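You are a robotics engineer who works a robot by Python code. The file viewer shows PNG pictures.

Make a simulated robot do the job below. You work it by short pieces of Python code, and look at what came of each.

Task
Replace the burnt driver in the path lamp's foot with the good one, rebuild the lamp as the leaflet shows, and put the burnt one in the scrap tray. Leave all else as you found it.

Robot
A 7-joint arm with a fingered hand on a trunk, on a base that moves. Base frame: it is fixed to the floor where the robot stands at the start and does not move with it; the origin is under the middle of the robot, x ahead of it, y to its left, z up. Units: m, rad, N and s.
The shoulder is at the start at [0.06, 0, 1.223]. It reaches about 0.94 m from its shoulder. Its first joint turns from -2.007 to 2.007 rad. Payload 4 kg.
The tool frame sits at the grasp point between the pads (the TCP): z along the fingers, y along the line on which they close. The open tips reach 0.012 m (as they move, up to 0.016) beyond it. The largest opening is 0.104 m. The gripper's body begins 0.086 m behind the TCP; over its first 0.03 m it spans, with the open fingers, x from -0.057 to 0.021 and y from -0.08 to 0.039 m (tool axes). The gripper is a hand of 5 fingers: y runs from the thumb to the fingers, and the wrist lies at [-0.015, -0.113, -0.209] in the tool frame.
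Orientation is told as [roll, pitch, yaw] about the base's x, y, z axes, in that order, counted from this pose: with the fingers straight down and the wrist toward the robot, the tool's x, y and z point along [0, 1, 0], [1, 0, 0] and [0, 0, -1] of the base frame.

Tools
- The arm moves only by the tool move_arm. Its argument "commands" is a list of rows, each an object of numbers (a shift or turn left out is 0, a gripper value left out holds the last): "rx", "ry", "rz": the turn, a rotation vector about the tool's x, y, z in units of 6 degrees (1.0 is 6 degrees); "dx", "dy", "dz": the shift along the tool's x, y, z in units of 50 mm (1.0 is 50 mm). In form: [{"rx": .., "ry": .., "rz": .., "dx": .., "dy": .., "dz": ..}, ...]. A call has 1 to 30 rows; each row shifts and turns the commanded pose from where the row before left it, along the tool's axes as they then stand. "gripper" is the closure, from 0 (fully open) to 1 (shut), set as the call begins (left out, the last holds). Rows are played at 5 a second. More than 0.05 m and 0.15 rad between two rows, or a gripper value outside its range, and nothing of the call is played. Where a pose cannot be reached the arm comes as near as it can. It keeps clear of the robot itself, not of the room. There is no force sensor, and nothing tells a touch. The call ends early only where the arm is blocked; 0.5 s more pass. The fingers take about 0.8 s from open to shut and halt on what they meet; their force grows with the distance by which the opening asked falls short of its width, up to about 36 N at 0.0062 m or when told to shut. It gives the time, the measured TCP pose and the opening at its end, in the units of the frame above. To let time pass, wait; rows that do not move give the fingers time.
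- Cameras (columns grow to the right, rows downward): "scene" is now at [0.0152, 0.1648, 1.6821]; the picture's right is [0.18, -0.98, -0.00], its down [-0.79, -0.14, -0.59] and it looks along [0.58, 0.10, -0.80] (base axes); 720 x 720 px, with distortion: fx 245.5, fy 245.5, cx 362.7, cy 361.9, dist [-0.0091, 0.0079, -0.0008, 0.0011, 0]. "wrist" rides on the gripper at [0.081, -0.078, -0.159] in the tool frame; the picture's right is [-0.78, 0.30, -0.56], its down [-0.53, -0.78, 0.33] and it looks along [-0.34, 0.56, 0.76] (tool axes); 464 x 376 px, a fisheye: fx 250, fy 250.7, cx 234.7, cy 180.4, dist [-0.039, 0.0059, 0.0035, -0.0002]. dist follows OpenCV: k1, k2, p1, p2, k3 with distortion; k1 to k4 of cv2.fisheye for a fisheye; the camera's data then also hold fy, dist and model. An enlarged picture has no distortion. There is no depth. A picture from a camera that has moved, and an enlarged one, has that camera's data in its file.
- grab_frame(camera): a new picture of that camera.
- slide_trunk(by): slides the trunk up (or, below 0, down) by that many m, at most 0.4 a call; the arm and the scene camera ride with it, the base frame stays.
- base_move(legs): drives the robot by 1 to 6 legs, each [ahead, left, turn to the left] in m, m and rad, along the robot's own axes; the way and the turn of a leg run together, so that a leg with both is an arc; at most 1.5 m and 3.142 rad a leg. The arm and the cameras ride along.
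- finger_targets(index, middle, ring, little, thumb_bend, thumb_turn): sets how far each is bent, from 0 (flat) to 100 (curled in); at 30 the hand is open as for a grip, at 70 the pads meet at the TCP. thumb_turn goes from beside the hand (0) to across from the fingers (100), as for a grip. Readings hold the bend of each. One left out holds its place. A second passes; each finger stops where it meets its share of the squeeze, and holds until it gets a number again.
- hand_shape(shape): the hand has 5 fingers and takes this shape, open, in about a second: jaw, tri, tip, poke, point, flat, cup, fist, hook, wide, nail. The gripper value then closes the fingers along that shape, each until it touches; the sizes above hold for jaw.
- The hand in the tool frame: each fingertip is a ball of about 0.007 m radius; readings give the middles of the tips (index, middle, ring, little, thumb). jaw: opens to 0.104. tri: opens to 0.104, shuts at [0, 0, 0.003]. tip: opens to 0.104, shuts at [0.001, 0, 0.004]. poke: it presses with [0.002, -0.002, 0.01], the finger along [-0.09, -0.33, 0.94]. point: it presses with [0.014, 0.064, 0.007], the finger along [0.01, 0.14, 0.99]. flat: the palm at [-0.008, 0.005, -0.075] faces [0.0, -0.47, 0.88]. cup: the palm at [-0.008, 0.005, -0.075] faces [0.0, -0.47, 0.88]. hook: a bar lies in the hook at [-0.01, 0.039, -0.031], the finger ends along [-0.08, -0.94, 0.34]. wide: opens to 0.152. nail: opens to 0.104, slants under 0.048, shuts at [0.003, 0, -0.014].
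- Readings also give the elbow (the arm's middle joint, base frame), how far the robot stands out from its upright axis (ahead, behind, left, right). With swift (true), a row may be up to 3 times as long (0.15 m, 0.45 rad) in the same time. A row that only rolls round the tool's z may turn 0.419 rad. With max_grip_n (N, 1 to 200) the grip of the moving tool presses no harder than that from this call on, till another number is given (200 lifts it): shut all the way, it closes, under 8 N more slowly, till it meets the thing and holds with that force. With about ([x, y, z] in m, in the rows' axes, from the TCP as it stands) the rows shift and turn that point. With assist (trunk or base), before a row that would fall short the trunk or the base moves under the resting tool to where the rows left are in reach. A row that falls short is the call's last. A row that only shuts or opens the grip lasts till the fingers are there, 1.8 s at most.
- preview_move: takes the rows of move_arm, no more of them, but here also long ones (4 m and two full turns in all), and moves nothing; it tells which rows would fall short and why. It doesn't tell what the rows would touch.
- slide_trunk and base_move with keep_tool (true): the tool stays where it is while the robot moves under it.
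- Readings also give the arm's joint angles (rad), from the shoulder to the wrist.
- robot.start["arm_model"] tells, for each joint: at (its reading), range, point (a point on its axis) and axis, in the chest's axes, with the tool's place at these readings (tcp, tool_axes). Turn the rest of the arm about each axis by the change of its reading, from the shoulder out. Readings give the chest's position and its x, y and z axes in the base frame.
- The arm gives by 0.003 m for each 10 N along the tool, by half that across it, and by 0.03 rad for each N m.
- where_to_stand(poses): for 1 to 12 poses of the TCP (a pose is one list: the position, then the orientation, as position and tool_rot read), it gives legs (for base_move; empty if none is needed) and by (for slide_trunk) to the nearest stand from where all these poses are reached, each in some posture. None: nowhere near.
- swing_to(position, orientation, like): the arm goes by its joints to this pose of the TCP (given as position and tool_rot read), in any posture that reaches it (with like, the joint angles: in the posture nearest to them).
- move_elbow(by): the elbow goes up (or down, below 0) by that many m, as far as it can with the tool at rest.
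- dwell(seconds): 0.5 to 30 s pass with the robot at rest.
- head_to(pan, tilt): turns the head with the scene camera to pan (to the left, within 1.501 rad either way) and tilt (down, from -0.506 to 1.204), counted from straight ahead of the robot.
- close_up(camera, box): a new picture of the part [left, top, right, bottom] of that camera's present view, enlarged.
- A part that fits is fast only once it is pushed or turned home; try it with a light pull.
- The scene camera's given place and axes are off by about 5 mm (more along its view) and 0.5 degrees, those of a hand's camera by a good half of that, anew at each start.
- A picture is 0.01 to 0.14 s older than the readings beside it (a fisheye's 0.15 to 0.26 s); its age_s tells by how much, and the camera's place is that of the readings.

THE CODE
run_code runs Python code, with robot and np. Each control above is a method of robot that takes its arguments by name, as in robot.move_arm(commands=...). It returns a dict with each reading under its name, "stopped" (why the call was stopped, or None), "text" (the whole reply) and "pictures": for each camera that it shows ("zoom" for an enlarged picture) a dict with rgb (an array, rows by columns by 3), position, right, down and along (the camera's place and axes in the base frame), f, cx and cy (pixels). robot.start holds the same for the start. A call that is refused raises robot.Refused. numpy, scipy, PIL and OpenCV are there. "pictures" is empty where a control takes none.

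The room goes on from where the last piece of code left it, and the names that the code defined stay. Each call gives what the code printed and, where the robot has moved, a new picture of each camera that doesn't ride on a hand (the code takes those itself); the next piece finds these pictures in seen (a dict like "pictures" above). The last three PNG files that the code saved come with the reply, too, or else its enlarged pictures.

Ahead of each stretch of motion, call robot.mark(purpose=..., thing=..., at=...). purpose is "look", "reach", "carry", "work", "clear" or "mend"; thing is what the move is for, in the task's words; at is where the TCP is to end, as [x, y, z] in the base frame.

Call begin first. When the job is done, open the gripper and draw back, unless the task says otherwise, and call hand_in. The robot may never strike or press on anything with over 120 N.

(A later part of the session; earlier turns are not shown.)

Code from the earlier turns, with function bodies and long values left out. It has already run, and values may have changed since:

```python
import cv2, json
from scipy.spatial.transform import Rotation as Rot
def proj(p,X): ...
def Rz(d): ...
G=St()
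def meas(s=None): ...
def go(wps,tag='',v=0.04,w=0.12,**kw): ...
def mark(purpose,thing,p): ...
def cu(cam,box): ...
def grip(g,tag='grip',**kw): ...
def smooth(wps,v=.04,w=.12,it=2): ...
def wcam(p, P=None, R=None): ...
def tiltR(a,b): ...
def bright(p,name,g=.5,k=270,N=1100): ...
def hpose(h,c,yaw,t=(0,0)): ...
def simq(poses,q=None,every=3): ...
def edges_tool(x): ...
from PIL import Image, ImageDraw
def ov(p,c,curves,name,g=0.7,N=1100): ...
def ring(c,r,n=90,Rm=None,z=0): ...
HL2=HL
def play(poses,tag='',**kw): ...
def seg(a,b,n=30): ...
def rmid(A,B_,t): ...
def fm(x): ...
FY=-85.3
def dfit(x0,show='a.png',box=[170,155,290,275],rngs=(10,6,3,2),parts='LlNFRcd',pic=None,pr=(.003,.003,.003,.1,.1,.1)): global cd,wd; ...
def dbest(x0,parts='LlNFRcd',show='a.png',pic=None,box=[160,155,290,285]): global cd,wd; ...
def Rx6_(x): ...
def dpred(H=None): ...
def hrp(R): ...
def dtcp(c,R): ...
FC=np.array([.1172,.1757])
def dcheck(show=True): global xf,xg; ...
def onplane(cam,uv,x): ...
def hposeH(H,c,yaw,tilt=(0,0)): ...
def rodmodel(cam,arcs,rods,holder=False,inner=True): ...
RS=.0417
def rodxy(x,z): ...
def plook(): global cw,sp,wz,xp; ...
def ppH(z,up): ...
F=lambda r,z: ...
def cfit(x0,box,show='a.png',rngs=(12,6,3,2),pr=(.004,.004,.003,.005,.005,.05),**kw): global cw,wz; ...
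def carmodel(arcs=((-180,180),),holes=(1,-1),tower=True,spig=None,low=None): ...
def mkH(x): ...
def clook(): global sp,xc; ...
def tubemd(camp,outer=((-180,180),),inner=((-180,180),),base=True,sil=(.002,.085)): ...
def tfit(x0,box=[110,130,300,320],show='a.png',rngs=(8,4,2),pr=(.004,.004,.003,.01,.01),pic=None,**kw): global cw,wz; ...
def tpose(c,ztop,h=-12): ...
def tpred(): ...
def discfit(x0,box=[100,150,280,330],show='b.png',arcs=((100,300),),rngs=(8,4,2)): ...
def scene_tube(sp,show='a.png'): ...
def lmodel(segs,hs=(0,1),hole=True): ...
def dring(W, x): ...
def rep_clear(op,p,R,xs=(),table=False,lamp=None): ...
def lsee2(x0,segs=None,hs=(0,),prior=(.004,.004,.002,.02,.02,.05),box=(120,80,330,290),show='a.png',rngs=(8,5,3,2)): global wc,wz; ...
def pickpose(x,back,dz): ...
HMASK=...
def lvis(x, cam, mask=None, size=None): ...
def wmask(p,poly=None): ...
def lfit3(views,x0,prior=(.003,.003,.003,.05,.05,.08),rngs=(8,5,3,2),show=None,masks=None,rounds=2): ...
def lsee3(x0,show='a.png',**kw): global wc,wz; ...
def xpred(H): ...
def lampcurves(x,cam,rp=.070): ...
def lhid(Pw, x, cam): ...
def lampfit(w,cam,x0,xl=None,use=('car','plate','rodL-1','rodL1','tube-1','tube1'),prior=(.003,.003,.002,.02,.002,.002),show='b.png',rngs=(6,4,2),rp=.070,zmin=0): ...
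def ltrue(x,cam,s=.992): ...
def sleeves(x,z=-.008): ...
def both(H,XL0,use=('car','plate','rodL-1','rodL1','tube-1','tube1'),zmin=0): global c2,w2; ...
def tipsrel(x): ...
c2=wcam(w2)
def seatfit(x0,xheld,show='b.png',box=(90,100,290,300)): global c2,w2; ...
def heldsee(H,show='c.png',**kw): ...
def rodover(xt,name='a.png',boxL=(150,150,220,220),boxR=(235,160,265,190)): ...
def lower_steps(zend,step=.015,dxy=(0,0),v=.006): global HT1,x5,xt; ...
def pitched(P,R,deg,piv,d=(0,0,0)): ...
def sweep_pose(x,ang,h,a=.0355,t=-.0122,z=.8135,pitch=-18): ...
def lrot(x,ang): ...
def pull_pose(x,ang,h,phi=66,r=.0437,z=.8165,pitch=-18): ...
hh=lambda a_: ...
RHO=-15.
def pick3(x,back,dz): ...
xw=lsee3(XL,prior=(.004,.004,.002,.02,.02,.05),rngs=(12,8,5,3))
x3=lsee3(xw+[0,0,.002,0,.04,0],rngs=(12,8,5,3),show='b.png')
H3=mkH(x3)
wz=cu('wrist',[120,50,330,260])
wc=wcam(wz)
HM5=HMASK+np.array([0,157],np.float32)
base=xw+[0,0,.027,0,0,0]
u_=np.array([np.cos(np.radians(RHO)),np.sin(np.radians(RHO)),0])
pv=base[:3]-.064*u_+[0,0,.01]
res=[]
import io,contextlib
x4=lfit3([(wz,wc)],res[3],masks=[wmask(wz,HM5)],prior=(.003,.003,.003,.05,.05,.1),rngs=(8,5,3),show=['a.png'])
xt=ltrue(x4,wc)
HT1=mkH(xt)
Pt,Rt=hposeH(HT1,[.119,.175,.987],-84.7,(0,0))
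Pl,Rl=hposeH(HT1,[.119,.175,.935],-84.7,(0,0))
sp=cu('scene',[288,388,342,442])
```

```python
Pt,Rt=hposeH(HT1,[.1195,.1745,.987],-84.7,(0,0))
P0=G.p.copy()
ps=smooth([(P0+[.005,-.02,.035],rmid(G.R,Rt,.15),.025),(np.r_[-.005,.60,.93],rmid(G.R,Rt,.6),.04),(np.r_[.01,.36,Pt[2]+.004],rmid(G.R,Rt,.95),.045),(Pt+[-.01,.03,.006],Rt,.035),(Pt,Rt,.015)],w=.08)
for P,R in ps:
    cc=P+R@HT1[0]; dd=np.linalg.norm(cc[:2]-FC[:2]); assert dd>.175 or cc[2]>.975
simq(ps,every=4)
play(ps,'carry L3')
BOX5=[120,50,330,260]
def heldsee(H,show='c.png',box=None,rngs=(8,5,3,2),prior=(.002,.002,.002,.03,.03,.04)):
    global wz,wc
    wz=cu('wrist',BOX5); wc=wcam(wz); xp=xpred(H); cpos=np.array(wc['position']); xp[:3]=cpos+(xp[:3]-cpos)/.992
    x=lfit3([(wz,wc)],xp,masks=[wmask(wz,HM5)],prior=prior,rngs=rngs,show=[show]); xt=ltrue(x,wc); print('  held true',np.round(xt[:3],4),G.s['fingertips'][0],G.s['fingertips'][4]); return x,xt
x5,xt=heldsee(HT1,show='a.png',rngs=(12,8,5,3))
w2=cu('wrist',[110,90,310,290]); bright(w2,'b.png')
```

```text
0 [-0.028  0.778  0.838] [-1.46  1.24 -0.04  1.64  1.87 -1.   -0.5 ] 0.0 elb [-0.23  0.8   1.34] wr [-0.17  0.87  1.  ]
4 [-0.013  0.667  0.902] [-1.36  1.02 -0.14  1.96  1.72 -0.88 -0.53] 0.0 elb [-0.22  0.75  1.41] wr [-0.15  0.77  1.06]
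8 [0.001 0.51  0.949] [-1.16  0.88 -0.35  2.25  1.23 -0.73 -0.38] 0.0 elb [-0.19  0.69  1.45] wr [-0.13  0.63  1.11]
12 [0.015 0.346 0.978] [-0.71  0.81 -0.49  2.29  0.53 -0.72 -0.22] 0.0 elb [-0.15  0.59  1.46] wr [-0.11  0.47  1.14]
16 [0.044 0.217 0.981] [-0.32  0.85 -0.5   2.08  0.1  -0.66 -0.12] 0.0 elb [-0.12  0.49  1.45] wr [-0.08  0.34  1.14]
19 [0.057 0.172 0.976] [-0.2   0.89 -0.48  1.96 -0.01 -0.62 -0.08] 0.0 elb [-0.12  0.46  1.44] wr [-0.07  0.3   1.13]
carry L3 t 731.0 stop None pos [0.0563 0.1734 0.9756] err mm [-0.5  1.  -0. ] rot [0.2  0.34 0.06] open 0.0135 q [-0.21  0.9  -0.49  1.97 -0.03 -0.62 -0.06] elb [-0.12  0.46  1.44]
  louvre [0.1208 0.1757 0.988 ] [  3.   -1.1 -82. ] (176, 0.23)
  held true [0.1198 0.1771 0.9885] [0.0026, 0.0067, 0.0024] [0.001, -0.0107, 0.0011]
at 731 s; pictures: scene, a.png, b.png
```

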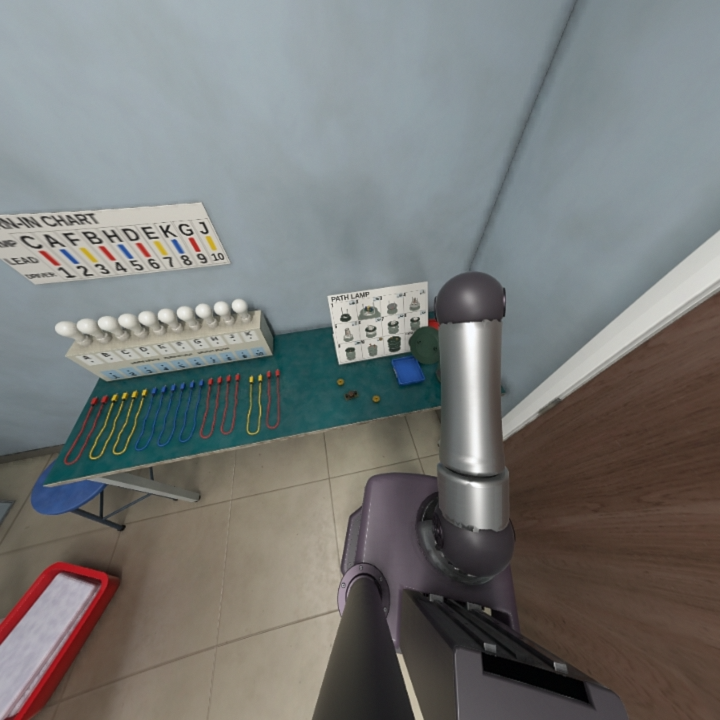

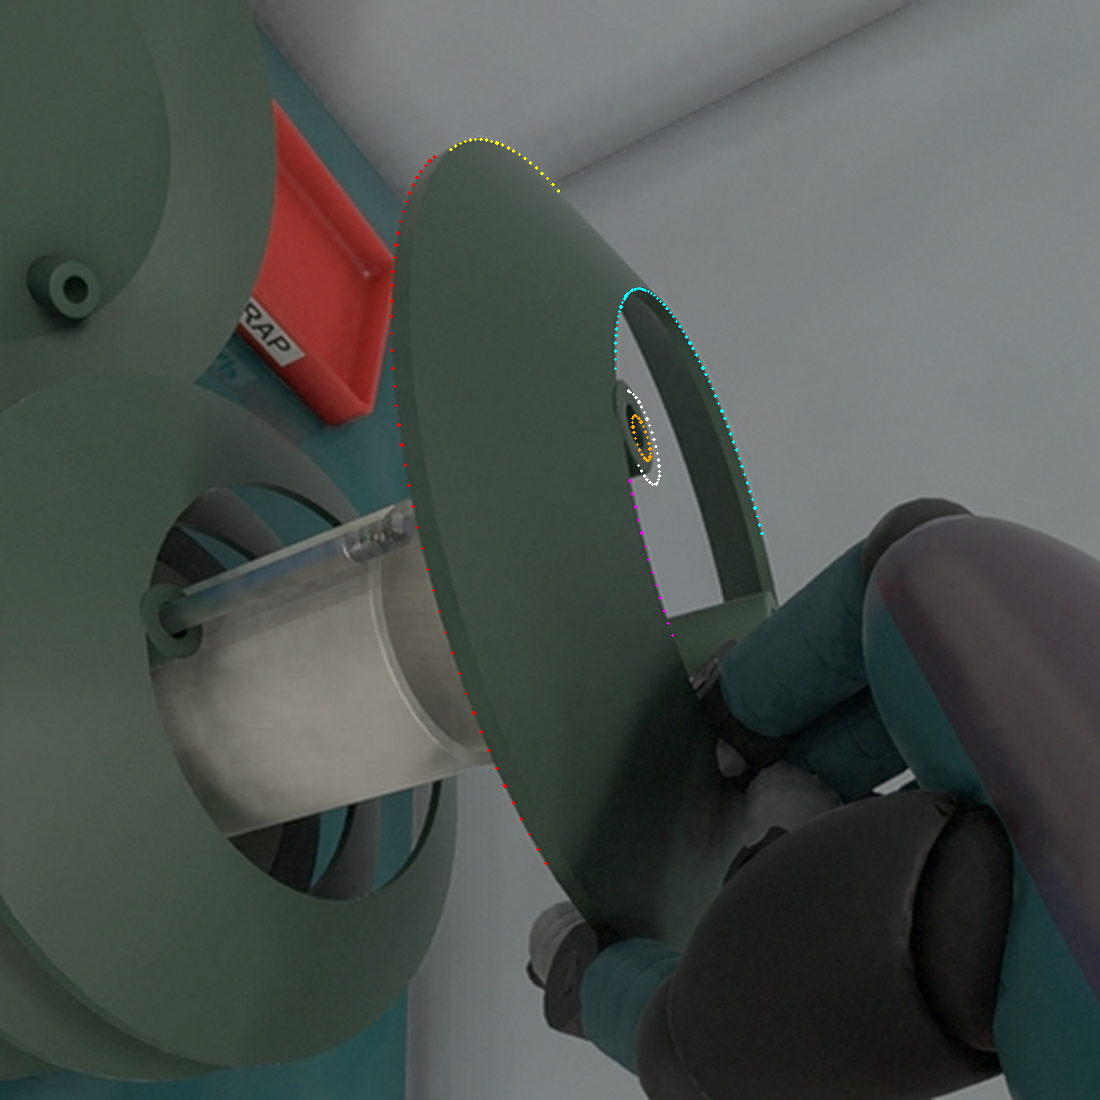

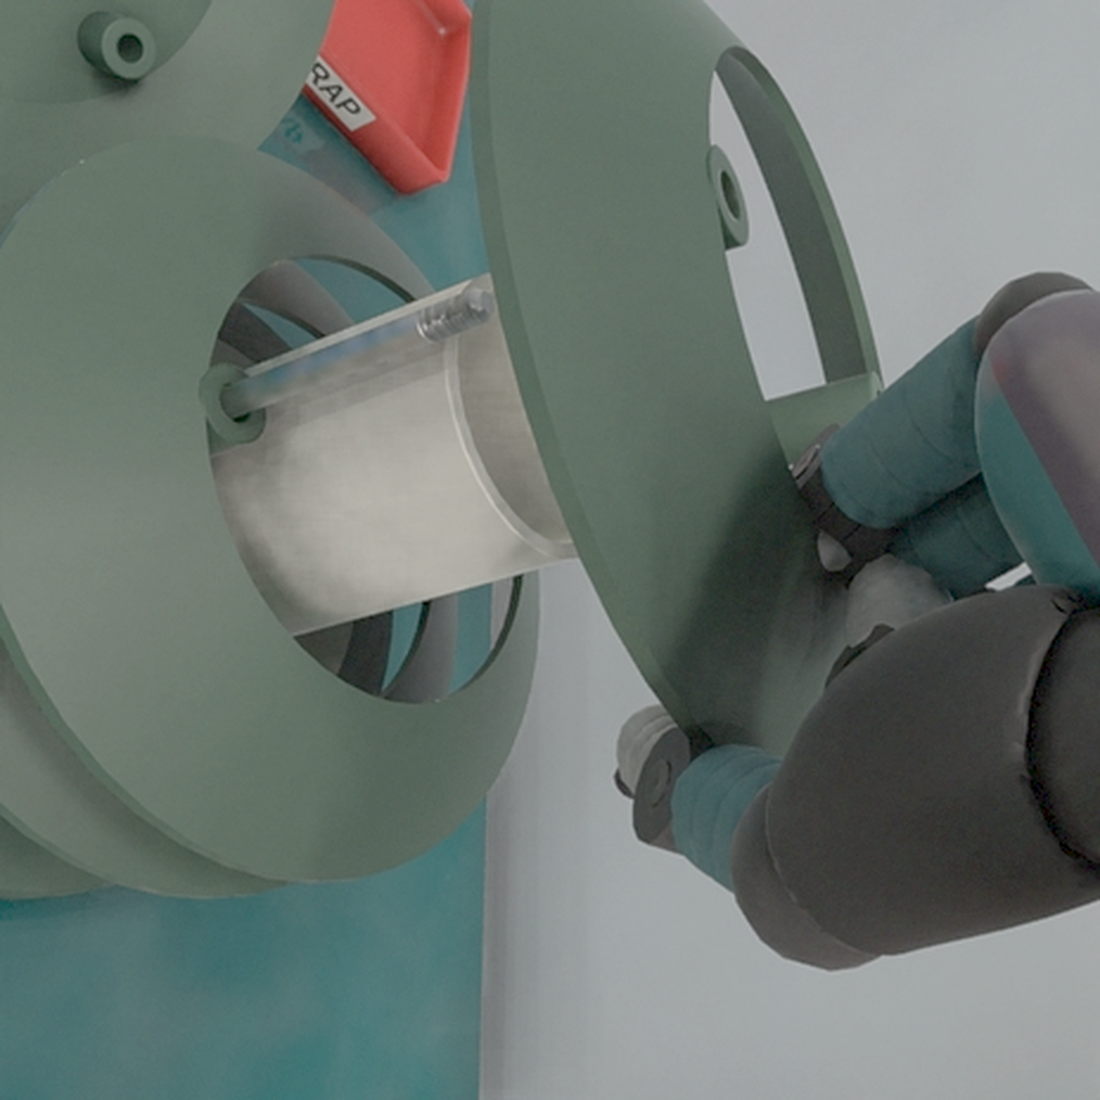

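```python
def sleeve_curves(x,cam,s=1.0,zt=.0203,r=.0073):
    Rm=tiltR(x[3],x[4])@Rz(np.degrees(x[5])); cl=(np.array(cam['position'])-x[:3])@Rm; out={}
    for k,sg in enumerate((-1,1)):
        c0=np.array([sg*RS*s,0,0]); v=c0-cl; v[2]=0; v/=np.linalg.norm(v); n=np.array([-v[1],v[0],0])
        out['h%d'%k]=ring(c0+[0,0,zt],.0035*s,n=24)@Rm.T+x[:3]; out['s%d'%k]=ring(c0+[0,0,zt],r*s,n=40)@Rm.T+x[:3]
        for nm,q in(('l',1),('r',-1)): out[nm+str(k)]=seg(c0+q*r*s*n+[0,0,-.008],c0+q*r*s*n+[0,0,zt],30)@Rm.T+x[:3]
    return out
def sleeveover(xt,boxes,name='a.png'):
    ims=[]
    for k,box in enumerate(boxes):
        w=cu('wrist',list(box)); cc=wcam(w); C=sleeve_curves(xt,cc); cp=np.array(cc['position']); sl=sleeves(xt); cur=list(C.values())
        for q in sl:
            a=np.r_[q[:2],.90]; b=np.r_[q[:2],.9635]; n=np.cross([0,0,1],a-cp); n/=np.linalg.norm(n); cur+=[np.r_[seg(a+.0025*n,b+.0025*n,40),seg(a-.0025*n,b-.0025*n,40),ring(b,.0016,n=10)]]
        ov(w,cc,cur,name,g=.45,N=800); ims.append(Image.open(name).copy())
    im=Image.new('RGB',(800*len(ims),800))
    for i,m in enumerate(ims): im.paste(m,(800*i,0))
    im.save(name)
x0=x5.copy(); x0[5]=np.radians(-84.5)
x5=lfit3([(wz,wc)],x0,masks=[wmask(wz,HM5)],prior=(.002,.002,.002,.03,.03,.04),rngs=(4,3,2)); xt=ltrue(x5,wc)
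sleeveover(xt,[(222,118,272,168),(165,135,215,185)])
def seatfit(x0,xheld,show='b.png',box=(90,100,290,300),thumb=None):
    global w2,c2
    w2=cu('wrist',list(box)); c2=wcam(w2)
    polys=[cv2.convexHull(proj(c2,np.r_[ring(xheld[:3],.083,Rm=tiltR(xheld[3],xheld[4])),ring(xheld[:3]+[0,0,.02],.05)]).astype(np.float32))]
    polys.append(cv2.convexHull(proj(c2,np.r_[ring([x0[0],x0[1],x0[2]+.02],.031),ring([x0[0],x0[1],.95],.031)]).astype(np.float32)))
    s=w2['rgb'].shape[1]/1100
    polys.append((np.array([[715,620],[1100,500],[1100,1100],[840,900],[715,730]])*s).astype(np.float32))
    def mk(a,b): return any(cv2.pointPolygonTest(P,(float(a),float(b)),False)>=0 for P in polys)
    return lfit3([(w2,c2)],x0,masks=[mk],prior=(.003,.003,.002,.01,.01,.03),rngs=(8,5,3,2),show=[show])
xs=seatfit(np.r_[.119,.174,.888,0,0,np.radians(-85)],x5); xs_t=ltrue(xs,c2); print('seated true',xs_t[:3],'held true',xt[:3])
print(np.round((np.array(sleeves(xt))-np.array(sleeves(xs_t,.0205)))*1e3,1),wc['position'])
```

```text
louvre [0.1207 0.1758 0.988 ] [  3.   -1.1 -81.9] (177, 0.23)
  louvre [0.1198 0.1728 0.889 ] [ -0.1  -0.4 -84.7] (290, 0.25)
seated true [0.1188 0.1742 0.8904] held true [0.1198 0.1771 0.9886]
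[[-0.8  3.  71.9]
 [ 3.2  3.6 67.6]] [0.0015 0.3404 1.0598]
at 731 s; pictures: a.png, b.png
```

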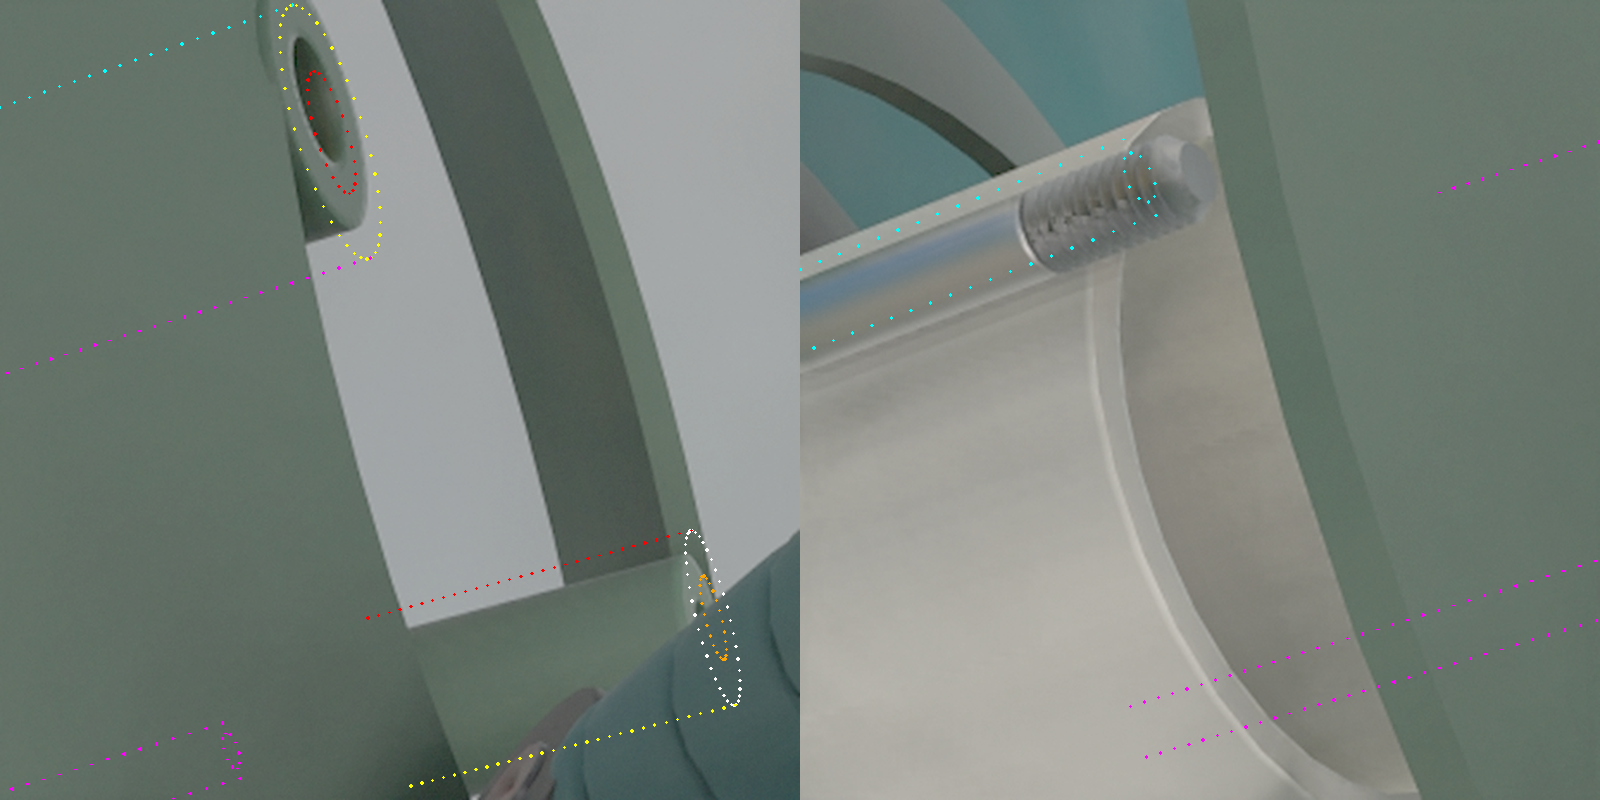

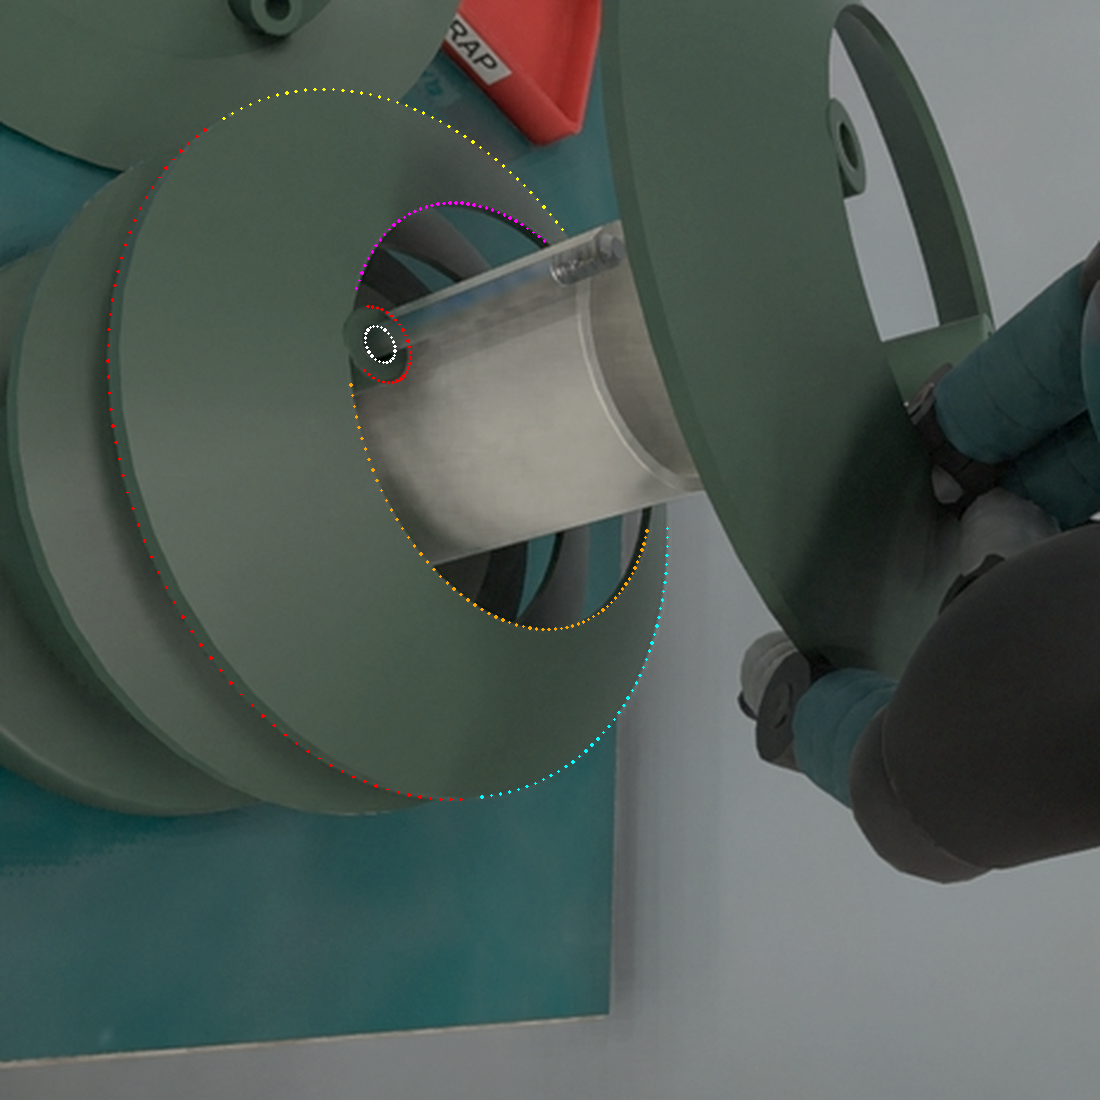

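```python
xt[5]=np.radians(-84.8); HT1=mkH(xt); e0=meas()[0]-G.p
tgt=np.array([.1191,.1743]); YW=-84.7
go([hposeH(HT1,[*tgt,.9768],YW,(0,.6))],'align',v=.005,w=.03)
e1=meas()[0]-G.p
x5,xt=heldsee(HT1,rngs=(5,3,2),prior=(.002,.002,.002,.03,.03,.003))
xs=seatfit(xs-np.r_[e1-e0,0,0,0],x5); xs_t=ltrue(xs,c2)
print(np.round((np.array(sleeves(xt))-np.array(sleeves(xs_t,.0205)))*1e3,1),xs_t[:3])
sleeveover(xt,[(222,115,272,165),(165,135,215,185)])
```

```text
align t 732.4 stop None pos [0.0551 0.1686 0.9672] err mm [-0.8 -0.3  1.2] rot [0.14 0.13 0.11] open 0.0135 q [-0.26  0.95 -0.53  1.96  0.04 -0.63 -0.11] elb [-0.1   0.47  1.43]
  louvre [0.1203 0.1733 0.9764] [  0.4   0.4 -82.1] (176, 0.24)
  held true [0.1193 0.1746 0.9769] [0.0026, 0.0067, 0.0024] [0.001, -0.0107, 0.0011]
  louvre [0.1186 0.1743 0.888 ] [ -0.3  -0.2 -84.8] (283, 0.25)
[[-0.2 -1.3 59.7]
 [ 3.6 -0.8 58.6]] [0.1176 0.1756 0.8893]
at 732 s; pictures: scene, c.png, b.png, a.png
```

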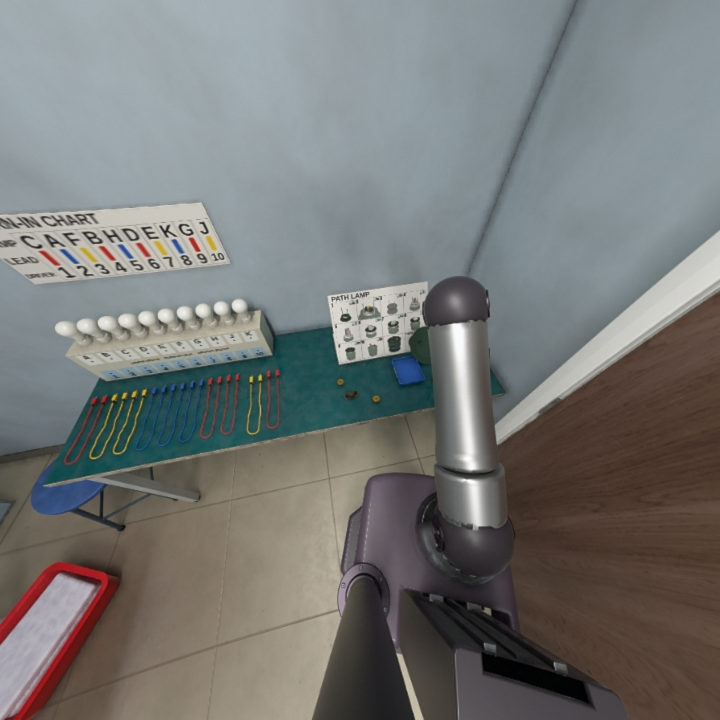

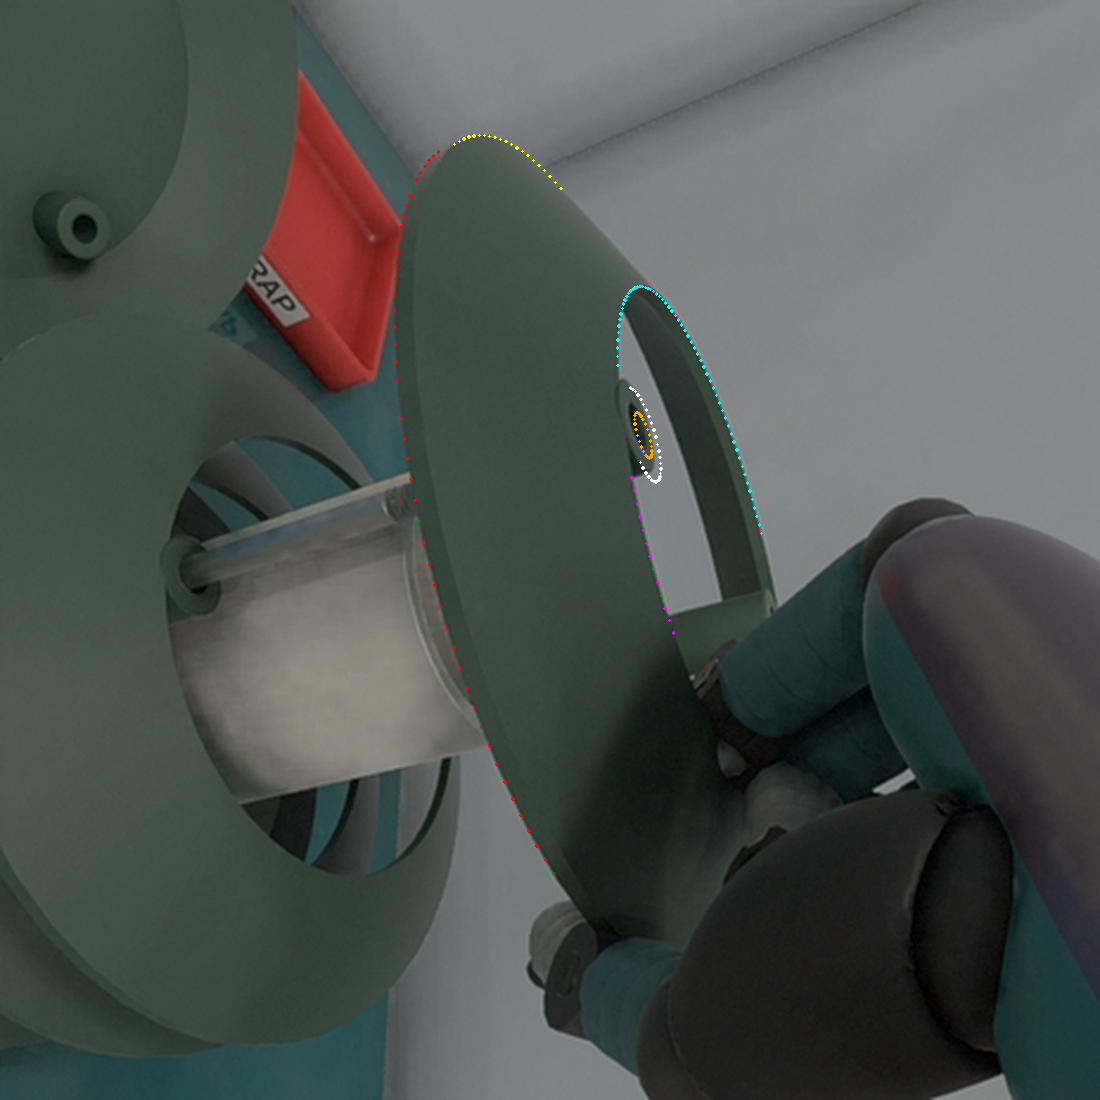

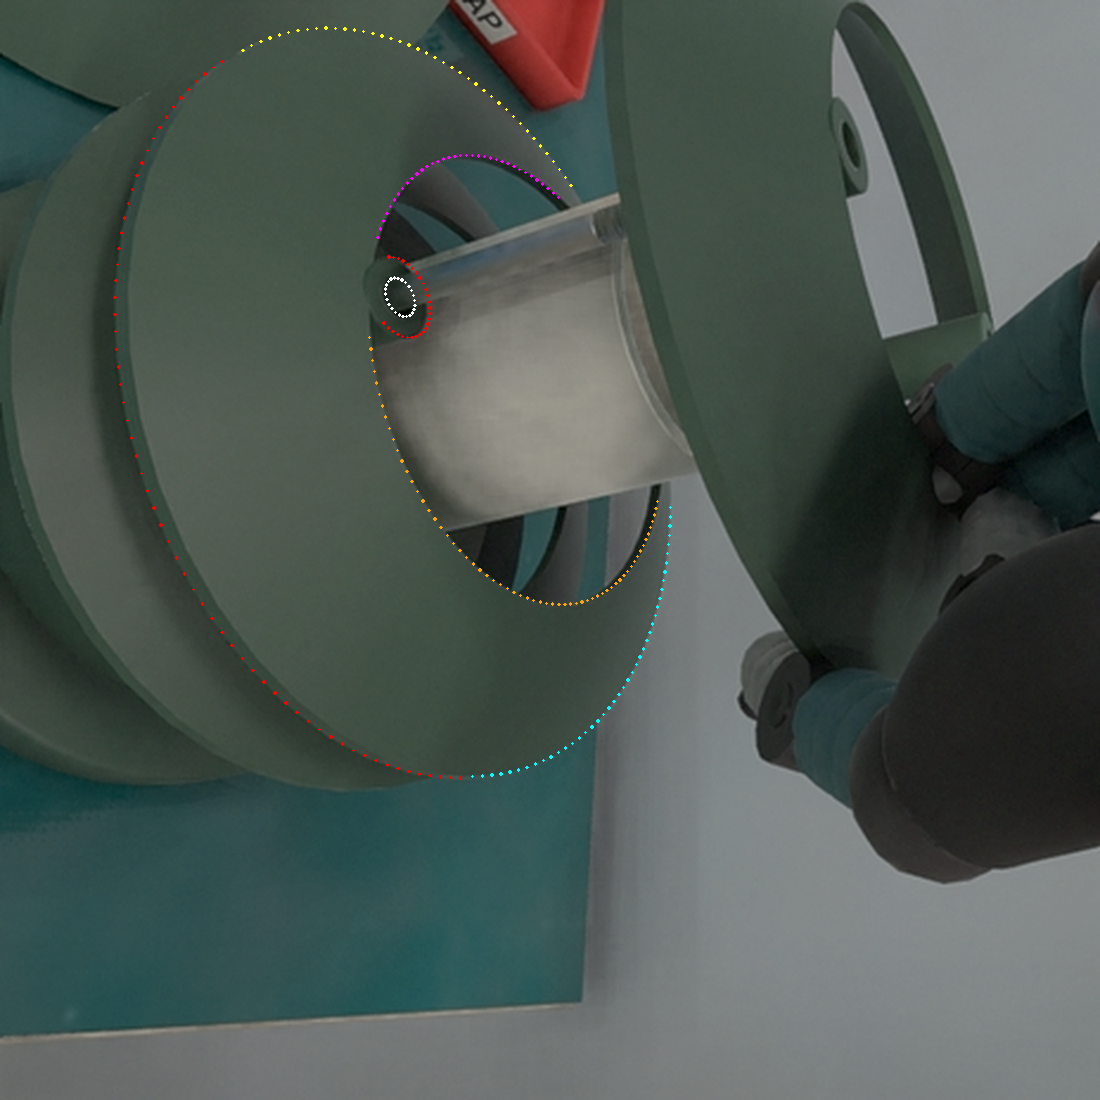

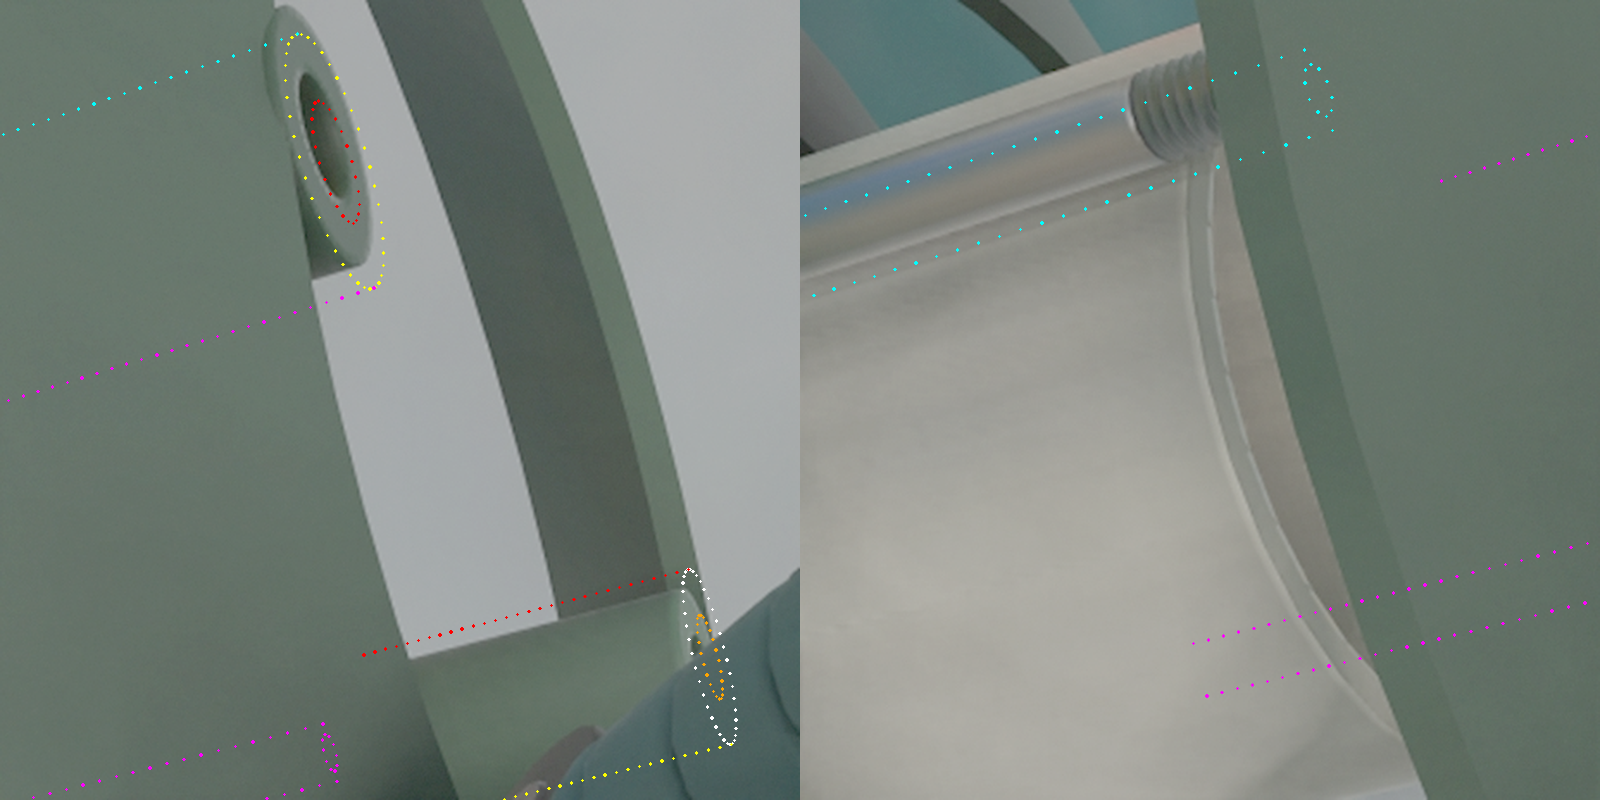

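```python
HT1=mkH(xt); P0=G.p.copy()
go([(P0+[-.0011,.0014,-.001],G.R,.0012),(P0+[-.0011,.0014,-.013],G.R,.0018)],'thread')
x5,xt=heldsee(HT1,show='a.png'); e=meas()[0]-G.p
xs=seatfit(xs,x5); xs_t=ltrue(xs,c2); print(np.round((xt[:3]-xs_t[:3])*1e3,1))
```

```text
thread t 734.6 stop None pos [0.0548 0.1718 0.9553] err mm [0.  1.6 2.3] rot [-0.34 -0.32  0.08] open 0.0125 q [-0.26  0.98 -0.52  1.96  0.06 -0.67 -0.11] elb [-0.1   0.47  1.42]
  louvre [0.118  0.1758 0.9601] [  4.4  -0.7 -86.2] (169, 0.55)
  held true [0.117  0.1771 0.9606] [0.0019, 0.0057, 0.0024] [0.0022, -0.0118, 0.0015]
  louvre [0.1177 0.1742 0.884 ] [  0.4   0.1 -89.7] (269, 0.23)
[ 0.3  1.6 75.5]
at 735 s; pictures: scene, a.png, b.png
```

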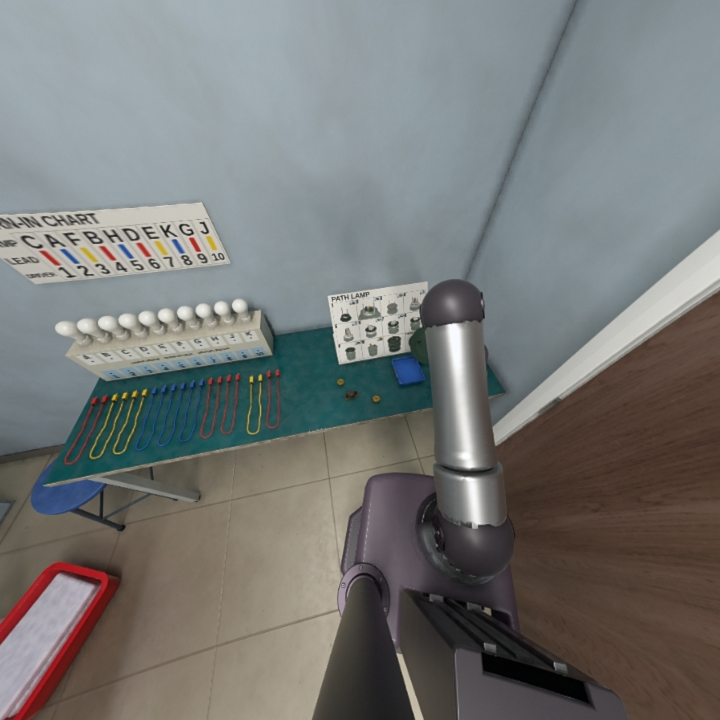

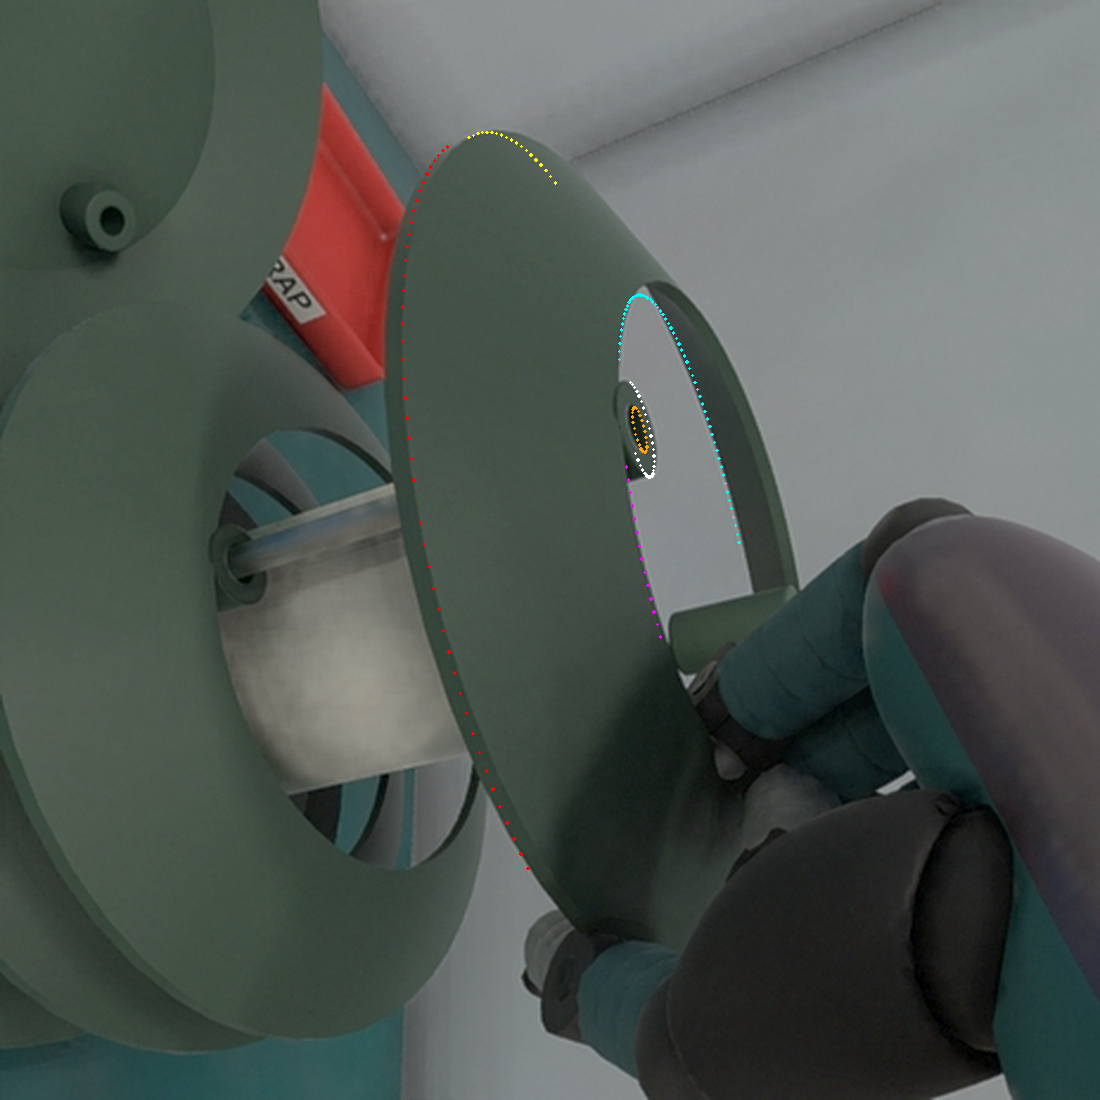

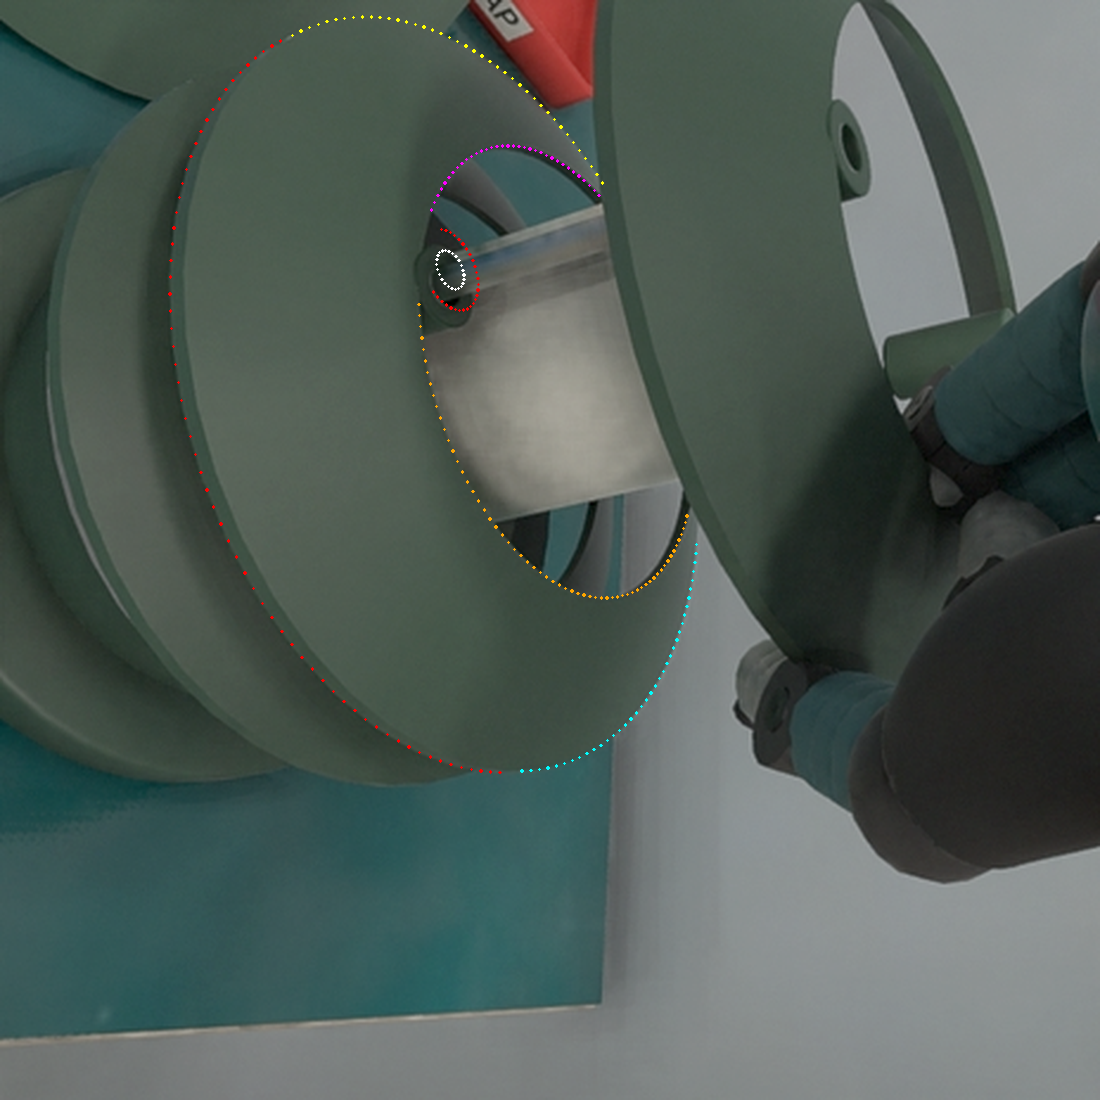

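```python
xp=xpred(HT1); x0=xp+[.001,-.001,.002,-.06,-.03,0]
x5=lfit3([(wz,wc)],x0,masks=[wmask(wz,HM5)],prior=(.003,.003,.003,.06,.06,.05),rngs=(10,6,4,2),show=['c.png']); xt=ltrue(x5,wc); print(xt[:3],np.round(sleeves(xt),4))
xs[5]=np.radians(-84.7); xs=seatfit(xs,x5); xs_t=ltrue(xs,c2); print(np.round((np.array(sleeves(xt))-np.array(sleeves(xs_t,.0205)))*1e3,1))
sleeveover(xt,[(222,115,272,165),(232,148,262,178),(165,135,215,185)])
```

```text
louvre [0.1206 0.1734 0.9657] [ -2.8  -3.1 -83.1] (190, 0.27)
[0.1196 0.1748 0.9662] [[0.1151 0.2157 0.9559]
 [0.125  0.1331 0.9605]]
  louvre [0.1179 0.174  0.8838] [  0.3   0.1 -85. ] (261, 0.23)
[[ 1.8 -1.  50.2]
 [ 4.4 -0.6 55.2]]
at 735 s; pictures: c.png, b.png
```

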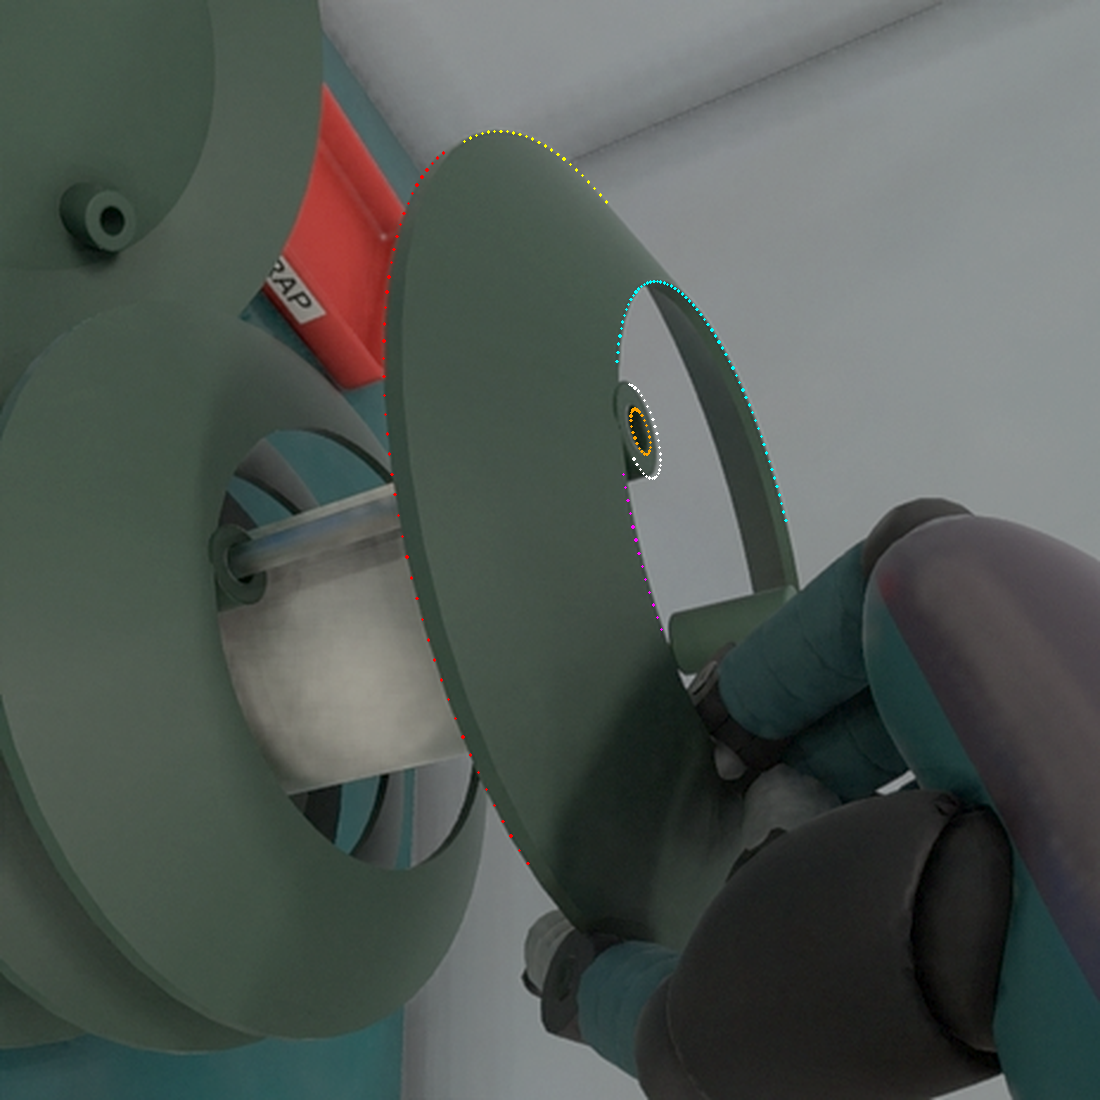

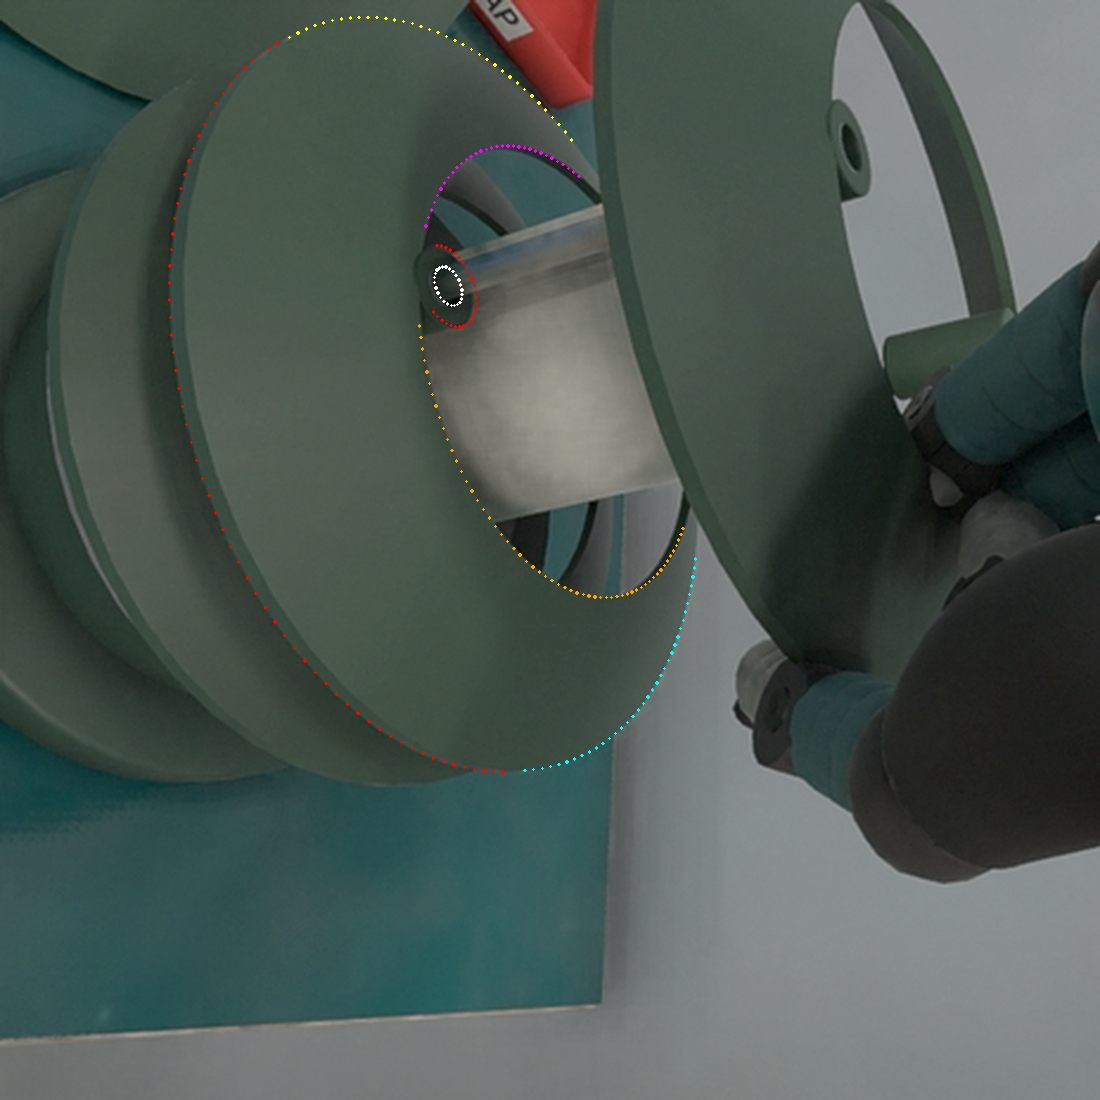

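View a.png

```text
The path a.png is not an absolute path, it should start with `/`. Maybe you meant /a.png?
```

```python
sleeveover(xt,[(222,115,272,165),(232,148,262,178)],name='d.png')
sleeveover(xt,[(165,135,215,185)],name='e.png')
w3=cu('wrist',[234,152,254,172]); bright(w3,'f.png',g=.4,k=330)
```

```text
at 735 s; pictures: d.png, e.png, f.png
```

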